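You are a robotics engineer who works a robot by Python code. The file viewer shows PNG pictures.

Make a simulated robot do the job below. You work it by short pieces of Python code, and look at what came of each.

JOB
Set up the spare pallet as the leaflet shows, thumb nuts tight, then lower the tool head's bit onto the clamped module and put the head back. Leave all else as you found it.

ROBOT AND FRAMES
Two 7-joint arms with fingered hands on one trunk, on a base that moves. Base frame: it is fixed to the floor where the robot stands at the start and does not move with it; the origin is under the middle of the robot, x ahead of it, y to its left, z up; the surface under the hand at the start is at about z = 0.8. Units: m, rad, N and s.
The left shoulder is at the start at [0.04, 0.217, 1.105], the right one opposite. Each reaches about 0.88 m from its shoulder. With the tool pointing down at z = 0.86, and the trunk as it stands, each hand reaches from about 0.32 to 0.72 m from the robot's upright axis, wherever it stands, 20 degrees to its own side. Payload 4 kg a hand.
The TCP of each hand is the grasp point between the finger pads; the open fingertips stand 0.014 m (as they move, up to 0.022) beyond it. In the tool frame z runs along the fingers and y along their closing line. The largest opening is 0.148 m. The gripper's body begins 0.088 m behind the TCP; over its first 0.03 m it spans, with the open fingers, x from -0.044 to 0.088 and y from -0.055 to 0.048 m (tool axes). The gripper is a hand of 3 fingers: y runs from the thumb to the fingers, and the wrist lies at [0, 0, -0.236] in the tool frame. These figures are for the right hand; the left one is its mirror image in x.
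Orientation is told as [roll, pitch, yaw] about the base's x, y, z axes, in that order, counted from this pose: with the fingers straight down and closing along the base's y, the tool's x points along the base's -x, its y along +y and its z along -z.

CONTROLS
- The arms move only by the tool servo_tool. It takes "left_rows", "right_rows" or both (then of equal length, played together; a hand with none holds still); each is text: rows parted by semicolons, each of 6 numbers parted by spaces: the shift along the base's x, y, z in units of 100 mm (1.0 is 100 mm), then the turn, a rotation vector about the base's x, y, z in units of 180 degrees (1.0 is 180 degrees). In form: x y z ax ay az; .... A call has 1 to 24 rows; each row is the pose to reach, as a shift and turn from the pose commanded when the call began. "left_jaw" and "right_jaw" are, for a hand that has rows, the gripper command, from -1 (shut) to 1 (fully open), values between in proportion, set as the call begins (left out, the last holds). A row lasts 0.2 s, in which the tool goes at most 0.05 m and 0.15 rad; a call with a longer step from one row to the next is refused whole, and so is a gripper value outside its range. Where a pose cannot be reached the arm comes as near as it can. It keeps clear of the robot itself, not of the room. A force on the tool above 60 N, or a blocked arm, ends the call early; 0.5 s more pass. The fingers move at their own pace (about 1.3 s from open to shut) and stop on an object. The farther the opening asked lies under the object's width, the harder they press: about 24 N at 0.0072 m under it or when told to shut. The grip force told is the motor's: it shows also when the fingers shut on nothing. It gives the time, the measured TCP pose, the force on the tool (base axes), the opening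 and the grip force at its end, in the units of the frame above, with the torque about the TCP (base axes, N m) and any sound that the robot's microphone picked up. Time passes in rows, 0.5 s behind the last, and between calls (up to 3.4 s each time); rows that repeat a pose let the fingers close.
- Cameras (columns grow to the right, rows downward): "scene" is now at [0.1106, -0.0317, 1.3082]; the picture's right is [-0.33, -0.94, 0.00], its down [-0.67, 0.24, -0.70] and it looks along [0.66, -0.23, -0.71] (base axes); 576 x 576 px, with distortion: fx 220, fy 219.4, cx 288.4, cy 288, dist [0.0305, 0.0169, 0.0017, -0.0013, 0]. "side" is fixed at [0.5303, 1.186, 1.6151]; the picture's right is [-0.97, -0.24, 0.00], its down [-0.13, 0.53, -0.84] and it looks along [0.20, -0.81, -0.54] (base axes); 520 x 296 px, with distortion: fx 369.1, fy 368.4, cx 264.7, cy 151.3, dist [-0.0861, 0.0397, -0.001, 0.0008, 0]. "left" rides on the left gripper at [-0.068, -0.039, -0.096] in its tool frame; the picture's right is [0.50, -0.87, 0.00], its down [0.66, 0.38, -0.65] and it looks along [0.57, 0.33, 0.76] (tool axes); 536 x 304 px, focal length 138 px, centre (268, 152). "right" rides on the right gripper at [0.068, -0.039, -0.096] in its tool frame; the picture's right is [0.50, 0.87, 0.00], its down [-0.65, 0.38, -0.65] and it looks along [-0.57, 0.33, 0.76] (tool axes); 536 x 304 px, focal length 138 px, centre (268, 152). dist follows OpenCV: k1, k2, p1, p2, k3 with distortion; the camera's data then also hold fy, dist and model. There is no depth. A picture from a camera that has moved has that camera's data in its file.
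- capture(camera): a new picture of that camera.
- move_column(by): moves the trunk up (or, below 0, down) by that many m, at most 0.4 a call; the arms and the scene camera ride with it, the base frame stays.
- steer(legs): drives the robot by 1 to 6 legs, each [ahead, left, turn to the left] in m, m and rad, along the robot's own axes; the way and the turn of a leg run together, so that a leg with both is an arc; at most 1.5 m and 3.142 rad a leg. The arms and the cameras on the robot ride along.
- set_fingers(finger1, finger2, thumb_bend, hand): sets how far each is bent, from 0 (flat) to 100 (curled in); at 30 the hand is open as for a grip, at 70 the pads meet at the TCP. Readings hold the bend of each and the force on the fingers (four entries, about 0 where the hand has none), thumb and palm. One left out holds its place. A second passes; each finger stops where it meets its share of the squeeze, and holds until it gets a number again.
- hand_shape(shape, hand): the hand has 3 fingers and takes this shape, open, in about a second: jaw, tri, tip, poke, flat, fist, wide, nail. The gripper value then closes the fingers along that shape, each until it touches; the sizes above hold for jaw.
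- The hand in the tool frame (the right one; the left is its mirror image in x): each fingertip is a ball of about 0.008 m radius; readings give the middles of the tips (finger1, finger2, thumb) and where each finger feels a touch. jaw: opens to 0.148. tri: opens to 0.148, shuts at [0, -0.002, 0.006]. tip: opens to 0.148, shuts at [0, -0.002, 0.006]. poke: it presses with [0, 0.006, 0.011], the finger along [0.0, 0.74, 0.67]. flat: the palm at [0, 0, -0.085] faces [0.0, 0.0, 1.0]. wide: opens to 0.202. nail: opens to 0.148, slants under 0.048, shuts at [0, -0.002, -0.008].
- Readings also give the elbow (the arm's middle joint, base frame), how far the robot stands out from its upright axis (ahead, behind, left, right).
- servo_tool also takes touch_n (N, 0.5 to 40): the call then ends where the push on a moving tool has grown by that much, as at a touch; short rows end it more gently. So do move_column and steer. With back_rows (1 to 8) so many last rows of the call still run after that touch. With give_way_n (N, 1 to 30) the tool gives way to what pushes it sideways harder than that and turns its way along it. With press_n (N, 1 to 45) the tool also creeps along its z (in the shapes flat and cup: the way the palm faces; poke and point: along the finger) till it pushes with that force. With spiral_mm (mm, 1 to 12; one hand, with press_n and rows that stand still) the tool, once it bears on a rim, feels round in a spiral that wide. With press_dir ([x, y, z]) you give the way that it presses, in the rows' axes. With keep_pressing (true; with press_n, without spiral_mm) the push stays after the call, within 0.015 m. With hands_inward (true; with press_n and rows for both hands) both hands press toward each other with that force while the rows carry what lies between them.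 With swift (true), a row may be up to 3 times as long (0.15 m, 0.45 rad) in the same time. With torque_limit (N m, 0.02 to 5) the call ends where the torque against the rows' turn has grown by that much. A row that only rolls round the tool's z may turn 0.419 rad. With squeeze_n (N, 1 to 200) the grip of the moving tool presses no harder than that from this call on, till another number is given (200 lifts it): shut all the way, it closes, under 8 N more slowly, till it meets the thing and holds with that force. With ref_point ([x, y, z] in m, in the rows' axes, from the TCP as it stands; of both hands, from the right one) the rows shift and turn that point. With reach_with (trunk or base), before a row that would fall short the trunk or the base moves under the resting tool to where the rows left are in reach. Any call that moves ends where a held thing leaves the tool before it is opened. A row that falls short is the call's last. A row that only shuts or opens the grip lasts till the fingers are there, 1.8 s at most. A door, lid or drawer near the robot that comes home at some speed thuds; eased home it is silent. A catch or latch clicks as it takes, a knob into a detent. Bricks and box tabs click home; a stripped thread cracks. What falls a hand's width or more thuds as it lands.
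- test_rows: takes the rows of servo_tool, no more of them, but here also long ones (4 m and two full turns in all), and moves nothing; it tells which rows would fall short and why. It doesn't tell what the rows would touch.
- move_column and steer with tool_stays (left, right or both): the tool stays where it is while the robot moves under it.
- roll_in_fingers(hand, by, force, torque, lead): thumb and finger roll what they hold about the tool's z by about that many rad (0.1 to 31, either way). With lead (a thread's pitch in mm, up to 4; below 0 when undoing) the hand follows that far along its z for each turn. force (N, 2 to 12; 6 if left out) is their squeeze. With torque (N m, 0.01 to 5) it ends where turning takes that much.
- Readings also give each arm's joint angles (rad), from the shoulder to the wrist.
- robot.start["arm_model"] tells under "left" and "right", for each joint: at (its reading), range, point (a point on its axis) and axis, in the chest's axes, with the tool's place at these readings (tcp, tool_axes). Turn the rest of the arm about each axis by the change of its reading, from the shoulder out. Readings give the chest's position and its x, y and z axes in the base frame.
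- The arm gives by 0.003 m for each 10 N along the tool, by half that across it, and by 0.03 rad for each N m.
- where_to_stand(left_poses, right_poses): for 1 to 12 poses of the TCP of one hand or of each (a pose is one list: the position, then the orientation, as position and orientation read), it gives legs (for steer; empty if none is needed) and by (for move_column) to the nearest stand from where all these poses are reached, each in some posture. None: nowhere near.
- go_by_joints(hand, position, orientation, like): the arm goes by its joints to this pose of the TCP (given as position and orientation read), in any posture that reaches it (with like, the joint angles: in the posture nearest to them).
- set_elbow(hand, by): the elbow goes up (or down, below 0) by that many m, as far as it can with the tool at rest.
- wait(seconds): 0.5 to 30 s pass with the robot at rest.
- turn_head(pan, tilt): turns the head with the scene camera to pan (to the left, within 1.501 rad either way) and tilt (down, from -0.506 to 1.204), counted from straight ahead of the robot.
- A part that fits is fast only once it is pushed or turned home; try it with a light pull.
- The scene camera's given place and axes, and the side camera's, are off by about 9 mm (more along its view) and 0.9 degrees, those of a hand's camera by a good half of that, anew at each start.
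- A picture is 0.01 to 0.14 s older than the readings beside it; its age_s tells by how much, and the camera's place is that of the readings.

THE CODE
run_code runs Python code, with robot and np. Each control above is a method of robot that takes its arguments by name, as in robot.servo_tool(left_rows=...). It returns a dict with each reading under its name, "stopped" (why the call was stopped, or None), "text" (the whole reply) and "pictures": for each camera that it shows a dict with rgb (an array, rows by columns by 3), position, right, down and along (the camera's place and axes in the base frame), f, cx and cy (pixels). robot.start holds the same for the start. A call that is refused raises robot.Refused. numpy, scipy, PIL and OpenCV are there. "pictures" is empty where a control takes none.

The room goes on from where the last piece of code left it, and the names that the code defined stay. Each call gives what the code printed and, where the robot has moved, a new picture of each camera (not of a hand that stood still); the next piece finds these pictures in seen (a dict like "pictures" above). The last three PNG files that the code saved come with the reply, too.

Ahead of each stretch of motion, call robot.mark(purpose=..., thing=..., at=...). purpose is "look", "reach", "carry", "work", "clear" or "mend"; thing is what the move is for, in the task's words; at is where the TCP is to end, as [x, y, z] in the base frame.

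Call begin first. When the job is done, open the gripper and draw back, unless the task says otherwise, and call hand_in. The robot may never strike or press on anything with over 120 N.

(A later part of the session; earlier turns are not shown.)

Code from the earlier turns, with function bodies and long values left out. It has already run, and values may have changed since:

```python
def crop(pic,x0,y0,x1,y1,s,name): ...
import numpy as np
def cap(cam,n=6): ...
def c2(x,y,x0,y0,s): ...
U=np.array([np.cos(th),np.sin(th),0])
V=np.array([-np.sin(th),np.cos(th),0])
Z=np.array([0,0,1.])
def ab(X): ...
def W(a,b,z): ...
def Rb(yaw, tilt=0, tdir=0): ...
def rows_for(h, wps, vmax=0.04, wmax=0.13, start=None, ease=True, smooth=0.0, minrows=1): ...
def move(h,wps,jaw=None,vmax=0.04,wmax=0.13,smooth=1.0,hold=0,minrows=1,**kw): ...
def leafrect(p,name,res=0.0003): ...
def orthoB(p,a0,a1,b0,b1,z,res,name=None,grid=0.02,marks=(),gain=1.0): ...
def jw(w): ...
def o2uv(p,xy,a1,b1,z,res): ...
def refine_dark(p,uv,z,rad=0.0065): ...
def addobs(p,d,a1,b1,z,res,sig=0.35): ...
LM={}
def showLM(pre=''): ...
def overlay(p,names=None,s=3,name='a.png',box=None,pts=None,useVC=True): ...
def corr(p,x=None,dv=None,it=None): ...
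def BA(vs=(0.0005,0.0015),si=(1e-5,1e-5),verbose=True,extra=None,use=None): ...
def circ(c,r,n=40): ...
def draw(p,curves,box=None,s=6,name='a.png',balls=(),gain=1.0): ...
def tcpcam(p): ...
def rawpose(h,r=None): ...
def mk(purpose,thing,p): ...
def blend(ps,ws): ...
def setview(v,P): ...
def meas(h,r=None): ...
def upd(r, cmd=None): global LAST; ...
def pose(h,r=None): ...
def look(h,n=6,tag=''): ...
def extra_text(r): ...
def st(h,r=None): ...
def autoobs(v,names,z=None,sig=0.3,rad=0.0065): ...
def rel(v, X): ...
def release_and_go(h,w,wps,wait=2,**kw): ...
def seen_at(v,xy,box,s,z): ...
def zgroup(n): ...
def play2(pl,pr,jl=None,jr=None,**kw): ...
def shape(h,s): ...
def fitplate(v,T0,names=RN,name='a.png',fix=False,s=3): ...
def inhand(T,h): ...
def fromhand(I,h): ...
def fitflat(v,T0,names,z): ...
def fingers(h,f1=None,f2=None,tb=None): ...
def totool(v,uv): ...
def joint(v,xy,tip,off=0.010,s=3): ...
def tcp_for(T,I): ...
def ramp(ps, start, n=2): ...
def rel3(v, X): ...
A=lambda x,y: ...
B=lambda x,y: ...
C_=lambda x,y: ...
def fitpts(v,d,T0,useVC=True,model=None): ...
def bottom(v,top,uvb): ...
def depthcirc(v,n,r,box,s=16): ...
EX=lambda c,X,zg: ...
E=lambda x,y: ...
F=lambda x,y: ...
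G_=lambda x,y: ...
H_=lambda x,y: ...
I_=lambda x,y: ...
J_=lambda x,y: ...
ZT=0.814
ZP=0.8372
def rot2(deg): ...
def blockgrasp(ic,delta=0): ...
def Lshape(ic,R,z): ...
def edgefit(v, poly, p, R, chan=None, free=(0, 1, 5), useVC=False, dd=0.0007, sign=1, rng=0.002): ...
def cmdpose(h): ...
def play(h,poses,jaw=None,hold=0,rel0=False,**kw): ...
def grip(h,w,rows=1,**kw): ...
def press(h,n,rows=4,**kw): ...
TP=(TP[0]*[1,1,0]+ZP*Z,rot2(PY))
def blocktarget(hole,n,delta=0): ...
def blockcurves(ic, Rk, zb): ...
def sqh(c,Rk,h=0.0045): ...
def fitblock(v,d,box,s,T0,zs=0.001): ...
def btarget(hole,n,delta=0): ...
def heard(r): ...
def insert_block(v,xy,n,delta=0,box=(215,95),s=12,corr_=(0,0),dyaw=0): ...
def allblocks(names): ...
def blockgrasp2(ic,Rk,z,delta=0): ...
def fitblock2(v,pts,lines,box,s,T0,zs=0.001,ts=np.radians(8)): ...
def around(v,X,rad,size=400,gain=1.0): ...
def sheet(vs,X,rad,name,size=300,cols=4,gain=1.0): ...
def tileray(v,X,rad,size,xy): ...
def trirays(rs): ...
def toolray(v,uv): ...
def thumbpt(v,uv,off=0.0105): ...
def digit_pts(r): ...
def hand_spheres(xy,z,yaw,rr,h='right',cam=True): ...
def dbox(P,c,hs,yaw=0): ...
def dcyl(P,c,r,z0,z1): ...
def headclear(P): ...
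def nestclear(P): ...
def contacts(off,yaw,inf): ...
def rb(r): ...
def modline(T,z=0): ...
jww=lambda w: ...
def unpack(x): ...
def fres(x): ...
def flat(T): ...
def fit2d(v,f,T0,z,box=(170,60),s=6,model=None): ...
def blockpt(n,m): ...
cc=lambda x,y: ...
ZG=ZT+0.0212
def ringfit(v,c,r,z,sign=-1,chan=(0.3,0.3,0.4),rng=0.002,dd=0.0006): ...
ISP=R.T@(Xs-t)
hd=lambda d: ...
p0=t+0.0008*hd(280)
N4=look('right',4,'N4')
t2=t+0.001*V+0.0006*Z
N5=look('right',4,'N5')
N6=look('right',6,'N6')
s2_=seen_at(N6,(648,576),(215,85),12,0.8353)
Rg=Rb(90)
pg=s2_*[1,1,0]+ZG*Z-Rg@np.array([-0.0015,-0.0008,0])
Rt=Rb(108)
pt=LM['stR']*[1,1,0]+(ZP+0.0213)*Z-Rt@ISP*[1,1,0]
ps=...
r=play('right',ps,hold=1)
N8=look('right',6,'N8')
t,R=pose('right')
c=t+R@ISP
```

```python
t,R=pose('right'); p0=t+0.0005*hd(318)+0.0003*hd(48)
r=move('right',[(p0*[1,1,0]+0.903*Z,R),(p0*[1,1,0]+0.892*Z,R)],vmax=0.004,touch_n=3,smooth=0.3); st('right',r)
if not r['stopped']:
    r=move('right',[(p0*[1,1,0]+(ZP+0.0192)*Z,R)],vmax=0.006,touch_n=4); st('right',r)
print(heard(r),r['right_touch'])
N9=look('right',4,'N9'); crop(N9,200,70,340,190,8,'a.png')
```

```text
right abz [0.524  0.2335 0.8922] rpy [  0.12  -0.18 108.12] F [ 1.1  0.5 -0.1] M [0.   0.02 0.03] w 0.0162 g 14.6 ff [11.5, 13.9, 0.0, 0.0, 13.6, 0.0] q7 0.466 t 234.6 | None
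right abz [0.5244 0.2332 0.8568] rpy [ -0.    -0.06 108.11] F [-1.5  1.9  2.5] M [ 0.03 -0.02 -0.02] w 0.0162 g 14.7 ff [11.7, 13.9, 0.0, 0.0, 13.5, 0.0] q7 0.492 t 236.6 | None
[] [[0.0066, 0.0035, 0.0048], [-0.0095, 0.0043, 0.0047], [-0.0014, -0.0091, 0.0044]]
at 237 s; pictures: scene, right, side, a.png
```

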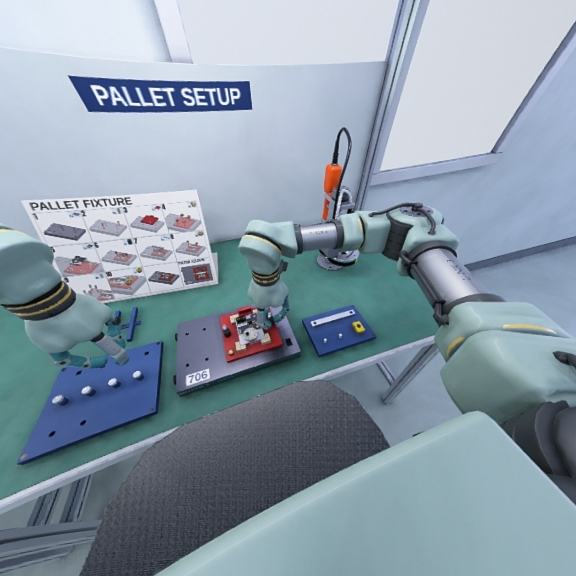

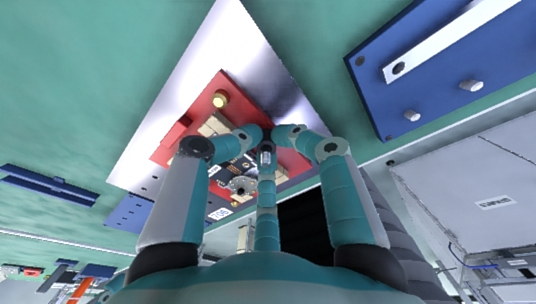

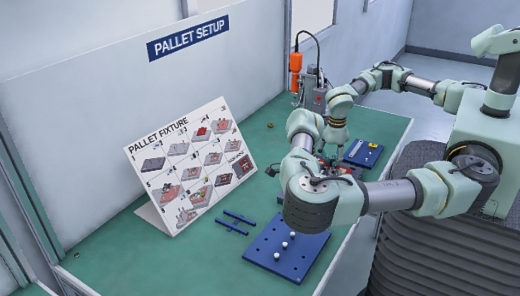

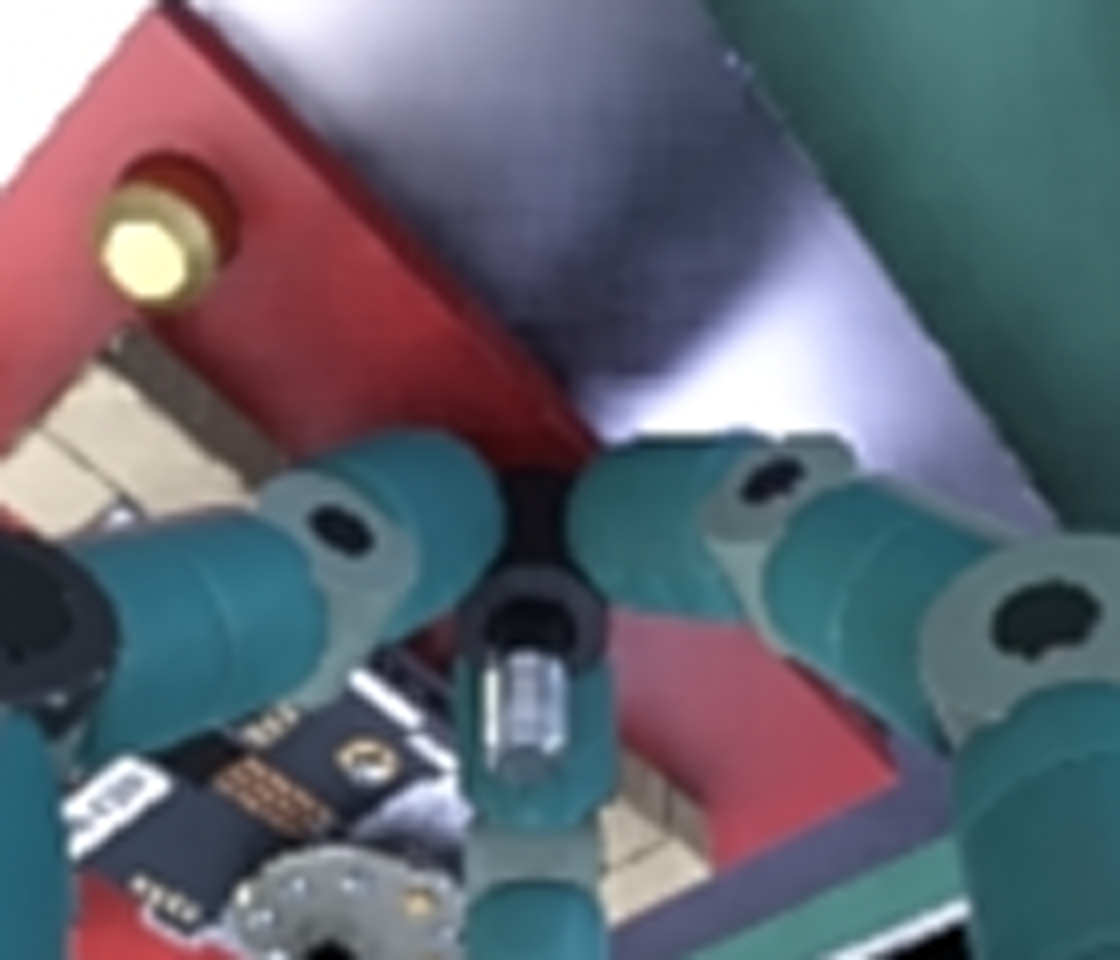

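```python
t,R=pose('right'); t2=t+0.0007*V-0.0005*U+0.0008*Z
mk('clear','spacer',t2*[1,1,0]+0.908*Z)
ps=[(t2,R)]*2+[(t2+0.008*Z,R),(t2+0.028*Z,R),(t2+0.05*Z,R)]
r=play('right',ps,jaw=jww(0.03),rel0=True); st('right',r)
BC=(LM['barL']+LM['barR'])/2; e=ab(LM['barL']-LM['barR']); BY=np.degrees(np.arctan2(e[1],e[0]))-90; print(ab(BC),BY)
pg=BC*[1,1,0]-0.0055*U
mk('reach','clamp bar',pg+0.82*Z)
r=shape('right','nail')
r=move('right',[(W(0.51,0.17,0.905),Rb(102)),(pg+0.875*Z+0.01*V,Rb(90+BY)),(pg+0.842*Z,Rb(90+BY))],jaw=jw(0.04),vmax=0.035,smooth=0.7,hold=1); st('right',r); print(r['right_fingertips'],r['right_bend'])
N10=look('right',8,'N10'); crop(N10,170,0,370,190,5.5,'a.png')
```

```text
right abz [0.5237 0.2334 0.9073] rpy [ -0.08  -0.02 108.15] F [0.6 0.6 0.1] M [ 0.01 -0.01  0.02] w 0.029 g 0.0 ff [0.0, 0.1, 0.1, 0.0, 0.0, 0.0] q7 0.464 t 238.2 | None
[0.4928 0.0569 0.8216] -0.5419043694056853
nail 0.1406 [[0.0702, 0.0402, 0.0066], [-0.0698, 0.0398, 0.0079], [-0.0001, -0.0804, 0.0063]] [31.0, 31.0, 32.0]
right abz [0.4874 0.0571 0.842 ] rpy [ 0.01 -0.01 89.49] F [-0.1 -0.3  0.3] M [ 0.01  0.   -0.02] w 0.039 g 0.1 ff [0.0, 0.0, 0.0, 0.0, 0.0, 0.1] q7 0.543 t 242.1 | None
[[0.0242, 0.0145, -0.0076], [-0.0244, 0.0142, -0.0083], [-0.0005, -0.0277, -0.0084]] [63.0, 64.0, 52.0]
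at 242 s; pictures: scene, right, side, a.png
```

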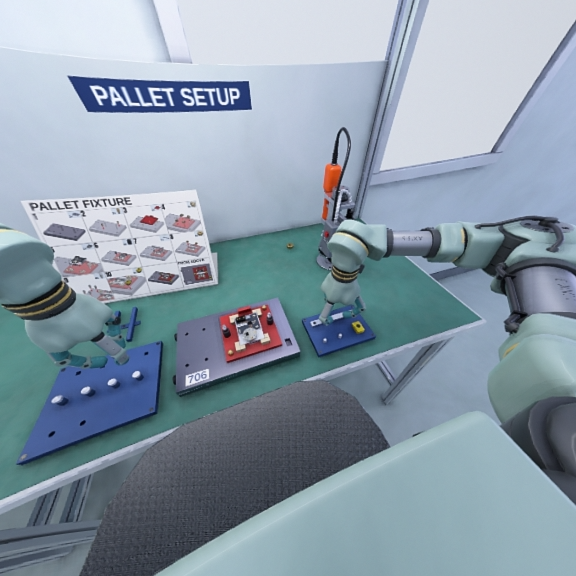

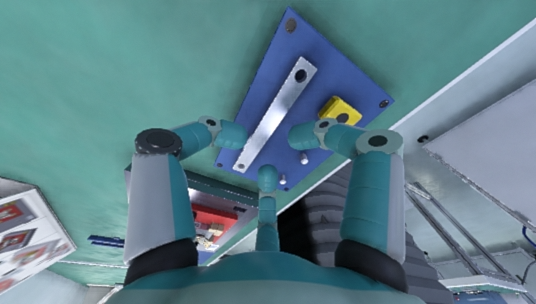

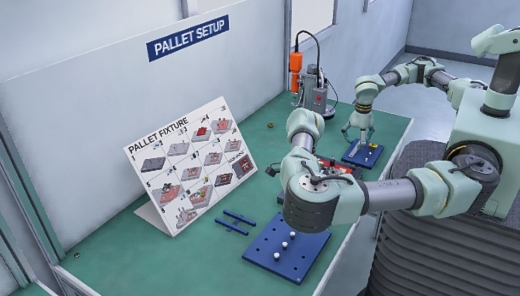

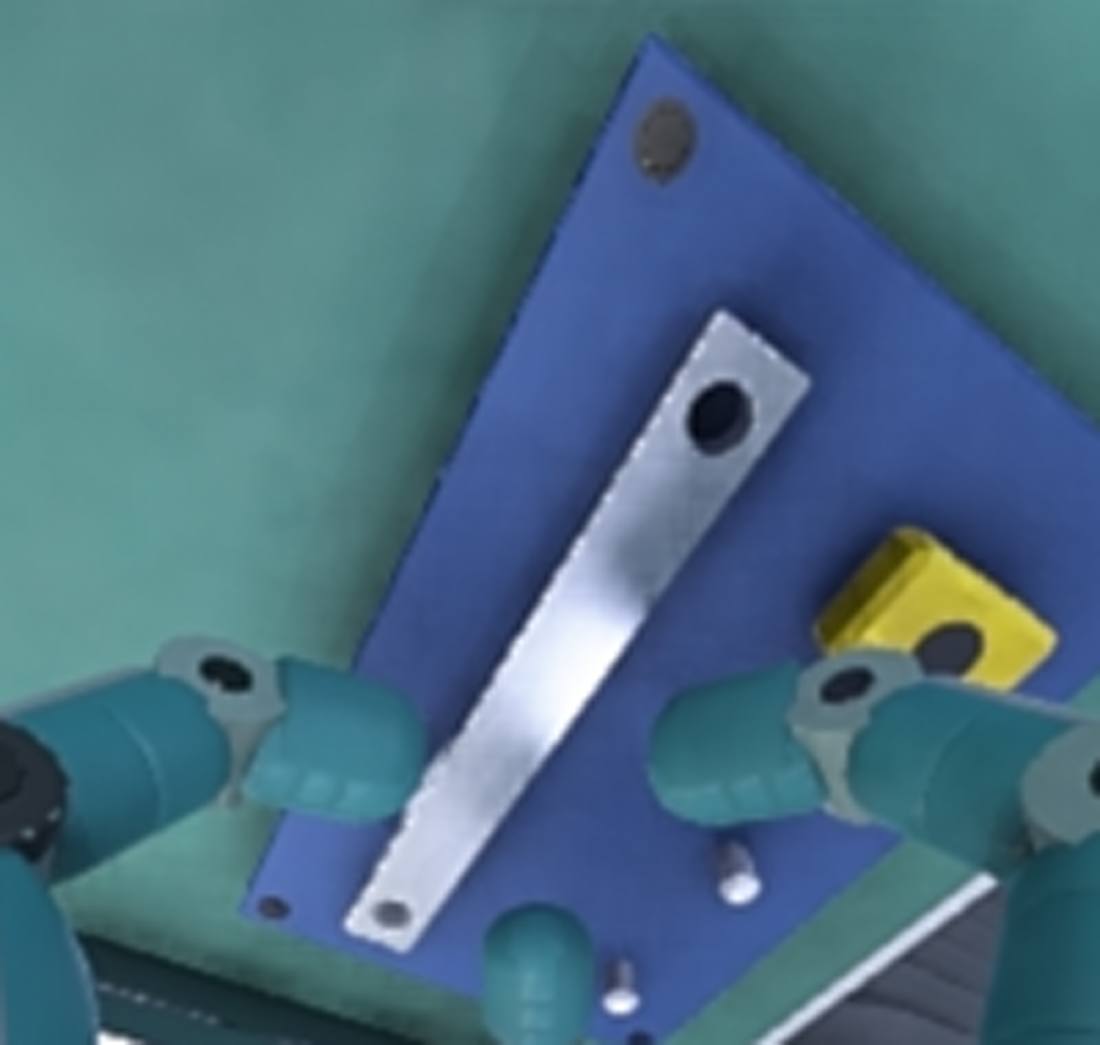

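```python
fb=dict(c1=(722,309),c2=(811,381),c3=(404,953),c4=(344,925),hR=(720,417),hL=(392,913))
PB={n:seen_at(N10,xy,(170,0),5.5,0.8216) for n,xy in fb.items()}; print({k:ab(v) for k,v in PB.items()})
BAR={'c1':np.array([0.008,-0.067,0]),'c2':np.array([-0.008,-0.067,0]),'c3':np.array([-0.008,0.067,0]),'c4':np.array([0.008,0.067,0]),'hR':np.array([0,-0.0581,0]),'hL':np.array([0,0.0581,0])}
TB=fitpts(N10,{n:c2(x,y,170,0,5.5) for n,(x,y) in fb.items()},(BC,rot2(BY)),useVC=False,model=BAR)
TB=fit2d(N10,fb,(BC,rot2(BY)),0.8216,(170,0),5.5,BAR)
Rg=Rb(90+flat(TB)); pg=TB[0]*[1,1,0]-0.0055*TB[1][:,0]
mk('reach','clamp bar',pg+0.815*Z)
r=move('right',[(pg+0.8195*Z,Rg)],vmax=0.012); st('right',r)
r=press('right',3,rows=4); st('right',r); print(r.get('right_touch'),r['right_fingertips'])
N11=look('right',4,'N11'); crop(N11,170,0,370,190,5.5,'a.png')
```

```text
{'c1': array([ 0.499 , -0.011 ,  0.8216]), 'c2': array([ 0.4834, -0.0105,  0.8216]), 'c3': array([0.4849, 0.1263, 0.8216]), 'c4': array([0.5006, 0.1241, 0.8216]), 'hR': array([ 0.4914, -0.0009,  0.8216]), 'hL': array([0.4926, 0.115 , 0.8216])}
fit [0.4922 0.0565 0.8223] rpy [ 0.4   3.42 -0.75] res 0.76
fit2d [ 0.4921  0.0566 -0.0008] [-0.7  0.6 -0.1  0.5  0.7 -1.2 -0.1 -0.4  0.5 -0.6 -0.1 -0.2]
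right abz [0.4869 0.0569 0.819 ] rpy [ 0.05 -0.04 89.18] F [ 0.1  0.2 -0.3] M [-0.01 -0.02  0.02] w 0.039 g 0.1 ff [0.1, 0.1, 0.0, 0.0, 0.0, 0.0] q7 0.571 t 243.2 | None
right abz [0.4876 0.057  0.816 ] rpy [ 0.03 -0.05 89.12] F [0.9 0.1 0.8] M [-0.05  0.04  0.04] w 0.039 g 0.1 ff [1.2, 0.0, 0.0, 0.0, 0.1, 0.0] q7 0.572 t 244.3 | None
[[0.0418, 0.0312, -0.0111], None, None] [[0.0242, 0.0145, -0.0076], [-0.0244, 0.0142, -0.0083], [-0.0005, -0.0277, -0.0084]]
at 244 s; pictures: scene, right, side, a.png
```

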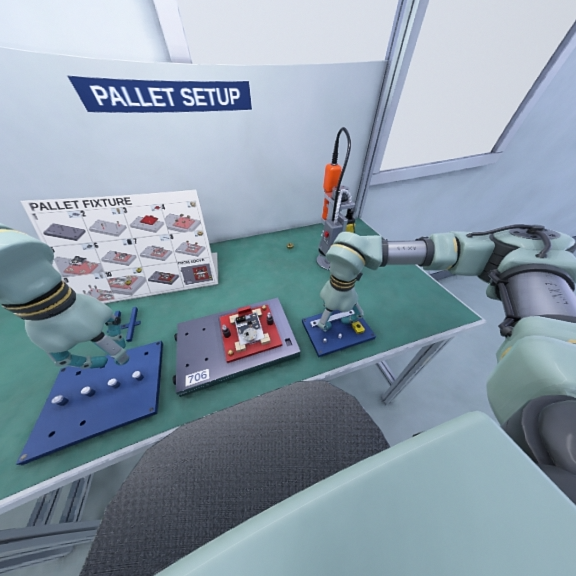

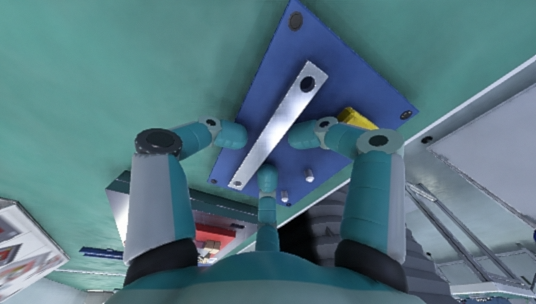

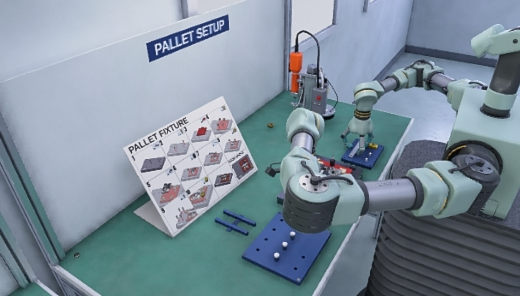

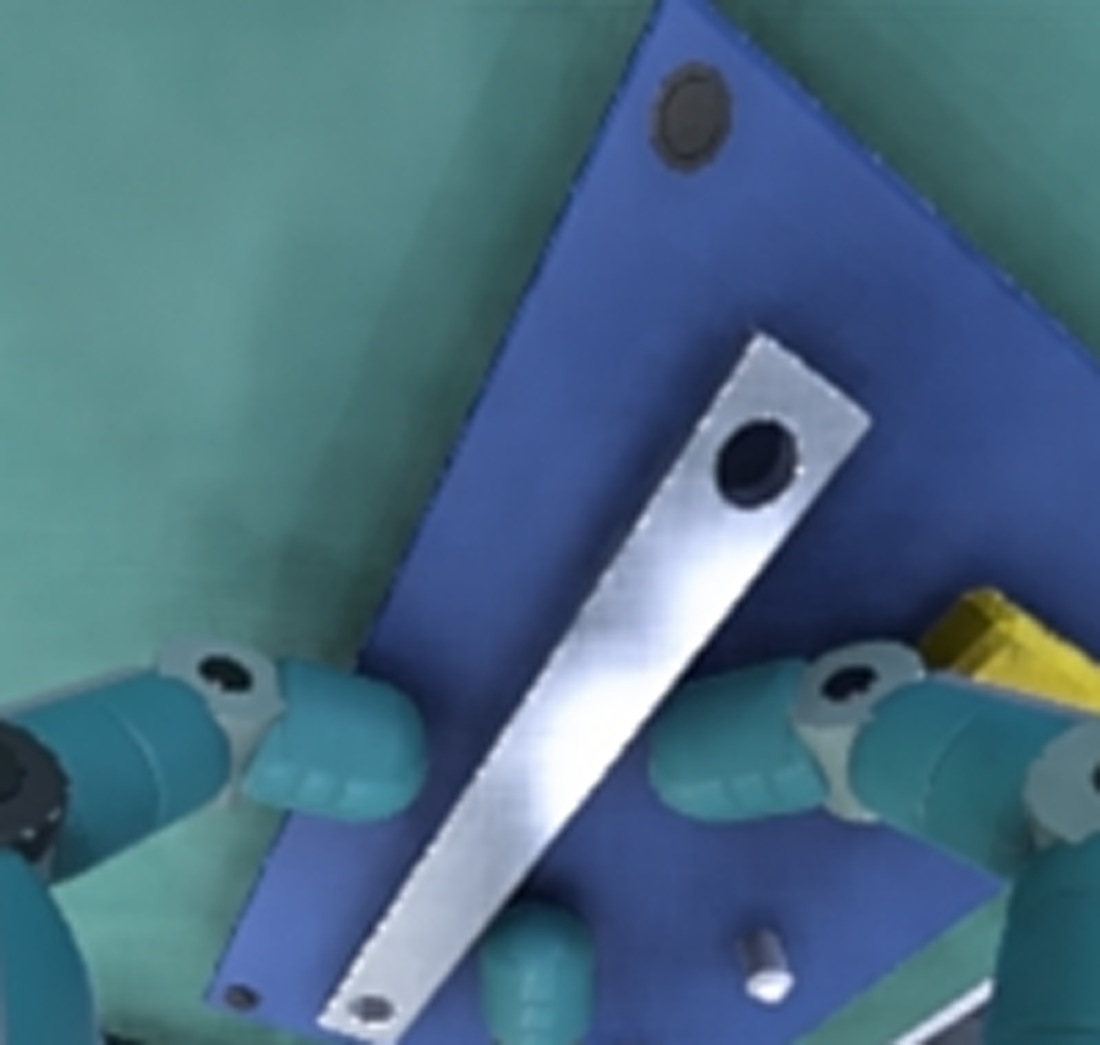

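```python
r=play('right',[pose('right')]*6,rel0=True,jaw=jw(0.008),squeeze_n=8,press_n=3); st('right',r); print(r.get('right_touch'),r['right_fingertips'])
N12=look('right',4,'N12'); crop(N12,170,0,370,190,5.5,'a.png')
```

```text
right abz [0.4882 0.0563 0.8143] rpy [-0.09 -0.12 89.01] F [-0.8 -0.4  4.2] M [ 0.02  0.01 -0.04] w 0.0198 g 8.1 ff [4.9, 5.1, 0.0, 0.0, 9.3, 0.1] q7 0.574 t 247.0 | None
[[0.0095, 0.0016, -0.0041], [-0.009, 0.002, -0.0042], [-0.0005, -0.0136, -0.0077]] [[0.0108, 0.0086, -0.0106], [-0.011, 0.0091, -0.011], [0.0004, -0.0193, -0.0092]]
at 247 s; pictures: scene, right, side, a.png
```

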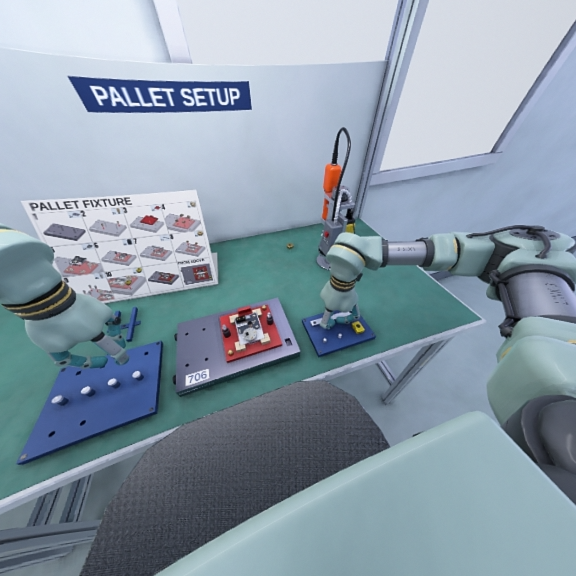

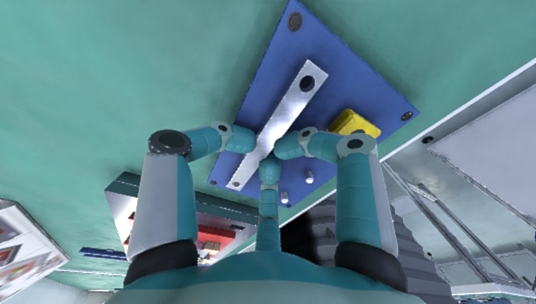

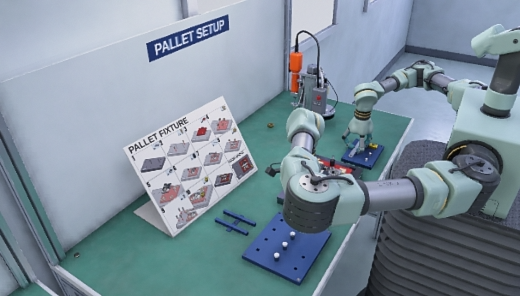

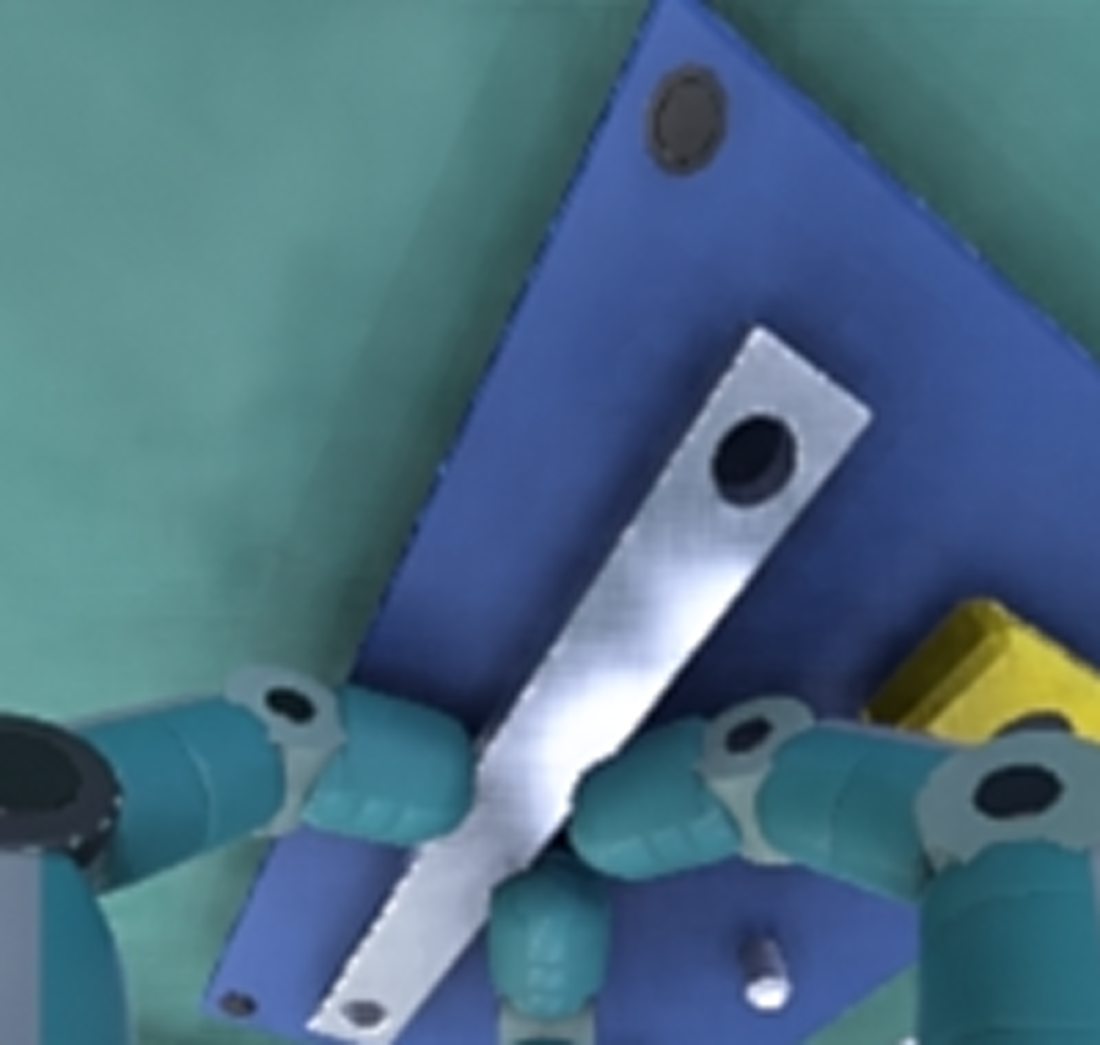

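```python
t,R=pose('right')
mk('carry','clamp bar',TP[0]+0.022*Z)
r=play('right',[(t+0.001*Z,R),(t+0.007*Z,R),(t+0.015*Z,R)]); st('right',r); print(r.get('right_touch'),r['right_fingertips'],heard(r))
N13=look('right',6,'N13'); crop(N13,170,20,370,210,5.5,'a.png')
```

```text
right abz [0.4877 0.0564 0.8297] rpy [-0.05 -0.12 89.05] F [-0.1  0.1 -0.4] M [-0.01 -0.01  0.02] w 0.0184 g 8.1 ff [4.3, 4.4, 0.0, 0.1, 8.6, 0.0] q7 0.56 t 248.1 | None
[[0.0105, 0.0026, -0.004], [-0.0091, 0.0022, -0.004], [0.0011, -0.014, -0.0057]] [[0.0111, 0.0079, -0.0101], [-0.0114, 0.0086, -0.0091], [0.0, -0.0198, -0.0093]] []
at 248 s; pictures: scene, right, side, a.png
```

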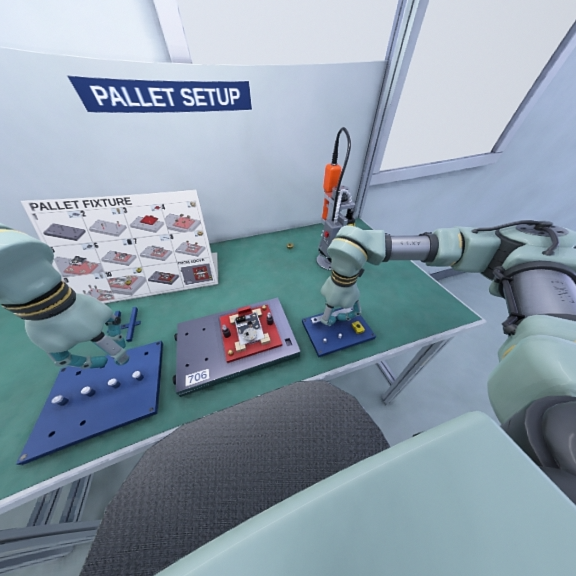

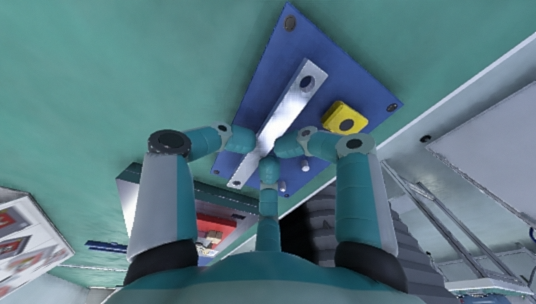

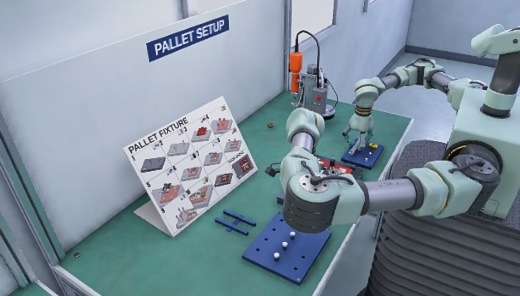

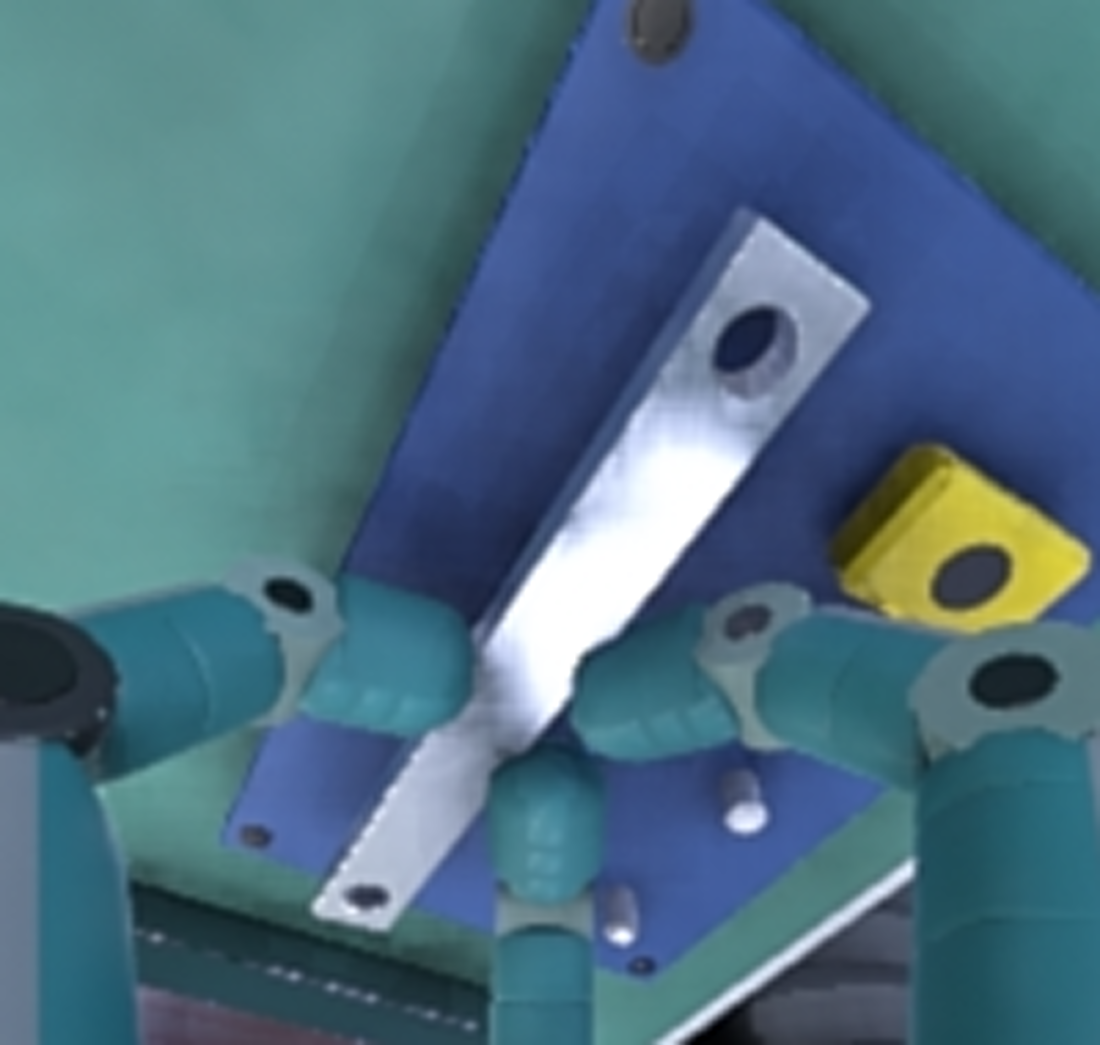

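```python
f11b=dict(c1=(760,330),c2=(872,419),c4=(317,1022),hR=(757,462),hL=(371,1009))
T_=fitpts(N11,{n:c2(x,y,170,0,5.5) for n,(x,y) in f11b.items()},TB,useVC=False,model=BAR)
print({n:(TB[1].T@(seen_at(N11,xy,(170,0),5.5,0.8216)-TB[0])*1000).round(1)[:2] for n,xy in f11b.items()})
print({n:(TB[1].T@(X-TB[0])*1000).round(1)[:2] for n,X in PB.items()})
BAR={'c1':np.array([0.0078,-0.0677,0]),'c2':np.array([-0.0078,-0.0677,0]),'c3':np.array([-0.0078,0.068,0]),'c4':np.array([0.0078,0.068,0]),'hR':np.array([0,-0.0581,0]),'hL':np.array([0,0.0581,0]),'c1b':np.array([0.0078,-0.0677,-0.0076])}
f13=dict(c1=(757,216),c2=(873,302),c3=(388,932),c4=(310,911),hR=(754,351),hL=(366,896),c1b=(742,205))
T13=fitpts(N13,{n:c2(x,y,170,20,5.5) for n,(x,y) in f13.items()},(TB[0]+0.015*Z,TB[1]),useVC=False,model=BAR)
f12=dict(c1=(758,323),c2=(874,413),c4=(306,1027),hR=(754,460),hL=(362,1013))
T12=fitpts(N12,{n:c2(x,y,170,0,5.5) for n,(x,y) in f12.items()},TB,useVC=False,model=BAR)
def barcurves(T):
    o=[np.array([T[0]+T[1]@(BAR[n]+[0,0,z]) for n in ['c1','c2','c3','c4','c1']]) for z in (0,-0.0076)]
    tt=np.linspace(0,2*np.pi,30)
    for n in ['hR','hL']:
        for z in (0,-0.0076): o.append(T[0]+(BAR[n]+np.c_[0.0046*np.cos(tt),0.0046*np.sin(tt),np.full(30,z)])@T[1].T)
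    return o
draw(N13,barcurves(T13),(270,45,340,115),14,'a.png'); draw(N11,barcurves(TB),(270,45,340,115),14,'b.png')
L4=look('left',6,'L4'); S5=cap('scene',8); S5['hand']='scene'; sheet([('L4',L4),('S5',S5)],T13[0],0.085,'c.png',size=600,cols=2,gain=1.2)
```

```text
fit [0.494  0.0557 0.8247] rpy [-2.02 -6.59  0.27] res 0.47
{'c1': array([  8.9, -68. ]), 'c2': array([ -7.1, -67.9]), 'c4': array([ 8.4, 68.4]), 'hR': array([  0.9, -58.2]), 'hL': array([ 0.5, 58.8])}
{'c1': array([  7.8, -67.5]), 'c2': array([ -7.8, -67.3]), 'c3': array([-8.1, 69.6]), 'c4': array([ 7.7, 67.6]), 'hR': array([  0. , -57.6]), 'hL': array([-0.2, 58.4])}
fit [0.4943 0.0555 0.8375] rpy [-1.31 -1.11 -0.41] res 0.57
fit [0.4955 0.0552 0.8237] rpy [-1.22 -1.84 -0.55] res 0.11
at 248 s; pictures: a.png, b.png, c.png
```

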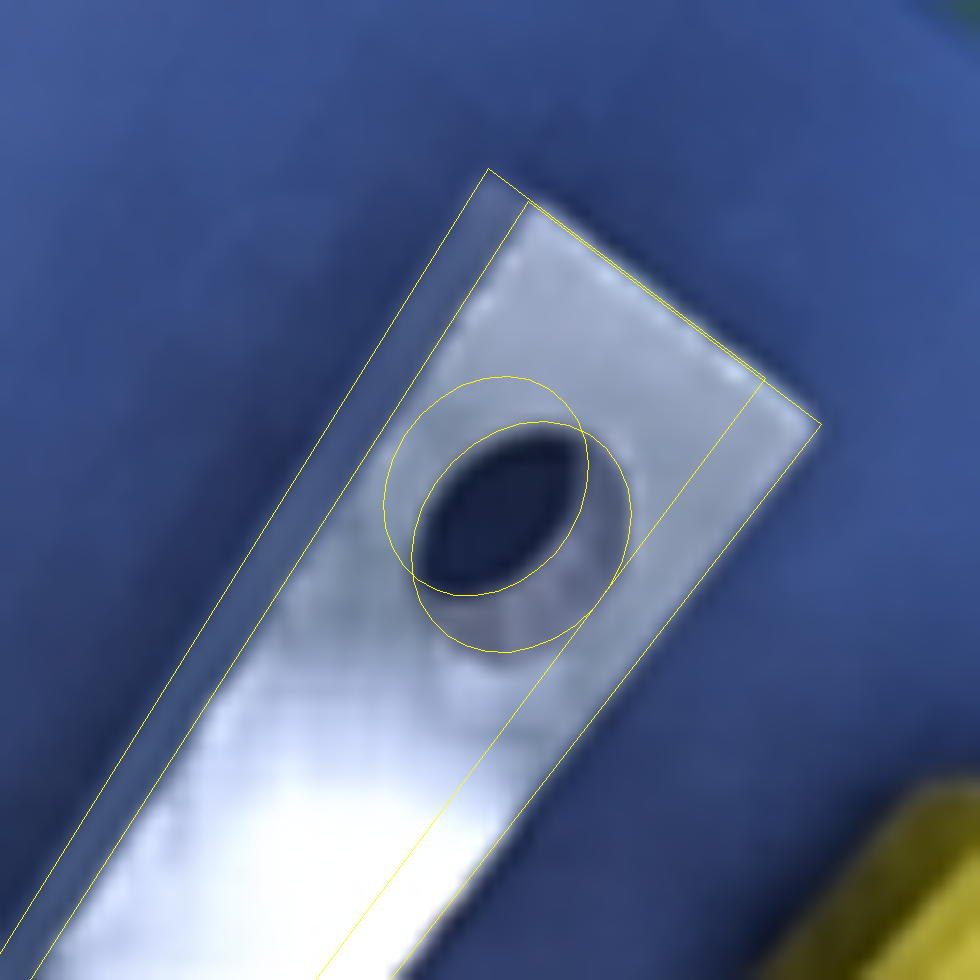

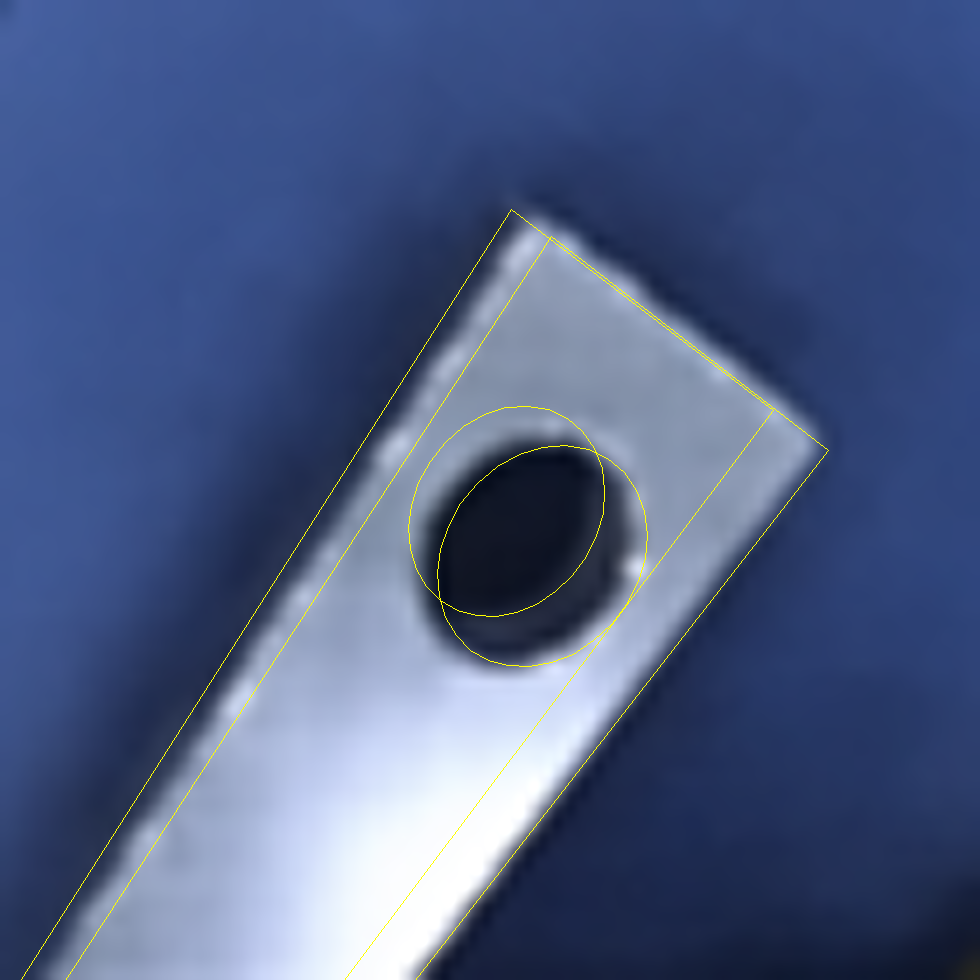

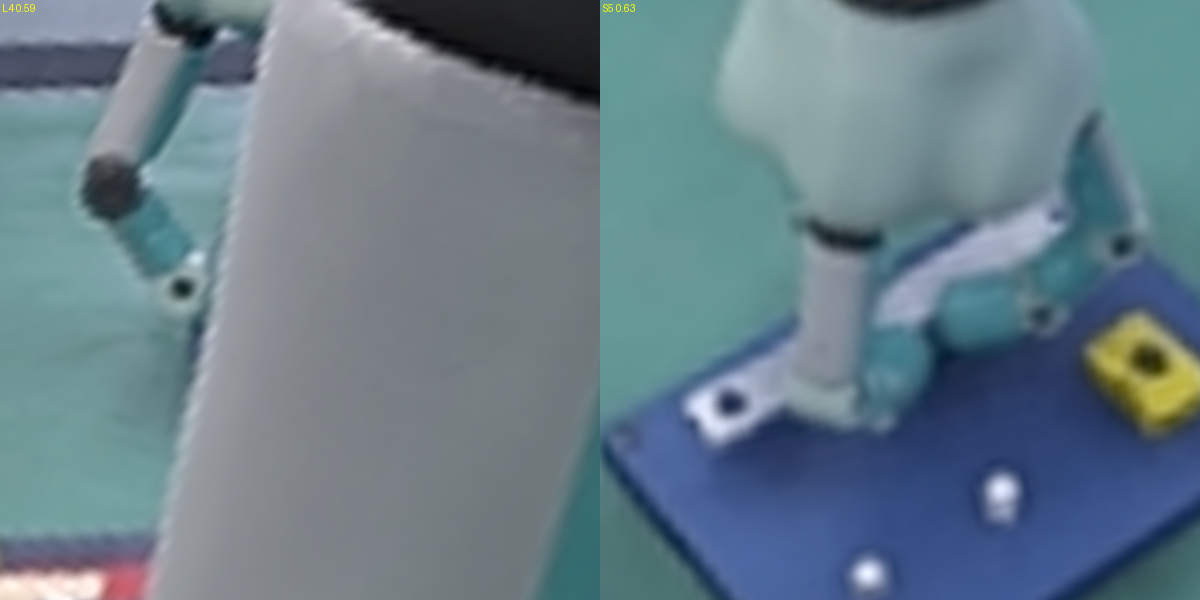

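```python
t,R=pose('right')
f13.pop('c1b',None)
T13=fit2d(N13,f13,TB,t[2]+0.0073,(170,20),5.5,BAR); IB=inhand(T13,'right'); print(IB[0])
e=ab(LM['stL']-LM['stR']); SY=np.degrees(np.arctan2(e[1],e[0]))-90; SC=(LM['stL']+LM['stR'])/2
pt,Rt=tcp_for((SC*[1,1,0]+(ZP+0.0213+0.0076)*Z,rot2(SY)),IB); print(ab(pt),SY)
mk('carry','clamp bar',pt)
r=move('right',[(t*[1,1,0]+0.885*Z+0.02*V,R),(W(0.51,0.18,0.901),Rt),(pt*[1,1,0]+0.9*Z,Rt),(pt*[1,1,0]+0.8875*Z,Rt)],vmax=0.028,smooth=0.7,hold=1); st('right',r); print(r['right_touch'])
N14=look('right',8,'N14'); T14=fromhand(IB,'right')
draw(N14,barcurves(T14)+[circ(LM['stR'],0.004),circ(LM['stL'],0.004)],(270,45,340,115),14,'a.png'); draw(N14,barcurves(T14)+[circ(LM['stR'],0.004),circ(LM['stL'],0.004)],(210,150,270,205),16,'b.png'); crop(N14,170,20,370,210,5.5,'c.png')
```

```text
fit2d [ 0.494   0.0554 -0.0007] [ 0.3 -0.1 -0.3  0.1 -0.8  0.9  0.2  0.6  0.3 -0.6 -0.   0.8]
[ 0.00081258 -0.00638736 -0.00729601]
[0.5183 0.2949 0.8588] -0.394456965835829
right abz [0.5167 0.2963 0.8877] rpy [ 0.1   0.11 89.63] F [ 0.4  0.5 -0.5] M [ 0.02 -0.01 -0.03] w 0.0184 g 7.6 ff [4.2, 4.3, 0.0, 0.0, 8.5, 0.1] q7 0.862 t 251.5 | None
[[0.0102, 0.002, -0.0042], [-0.0093, 0.0013, -0.0041], [0.0017, -0.0136, -0.0045]]
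at 252 s; pictures: scene, right, side, a.png, b.png, c.png
```

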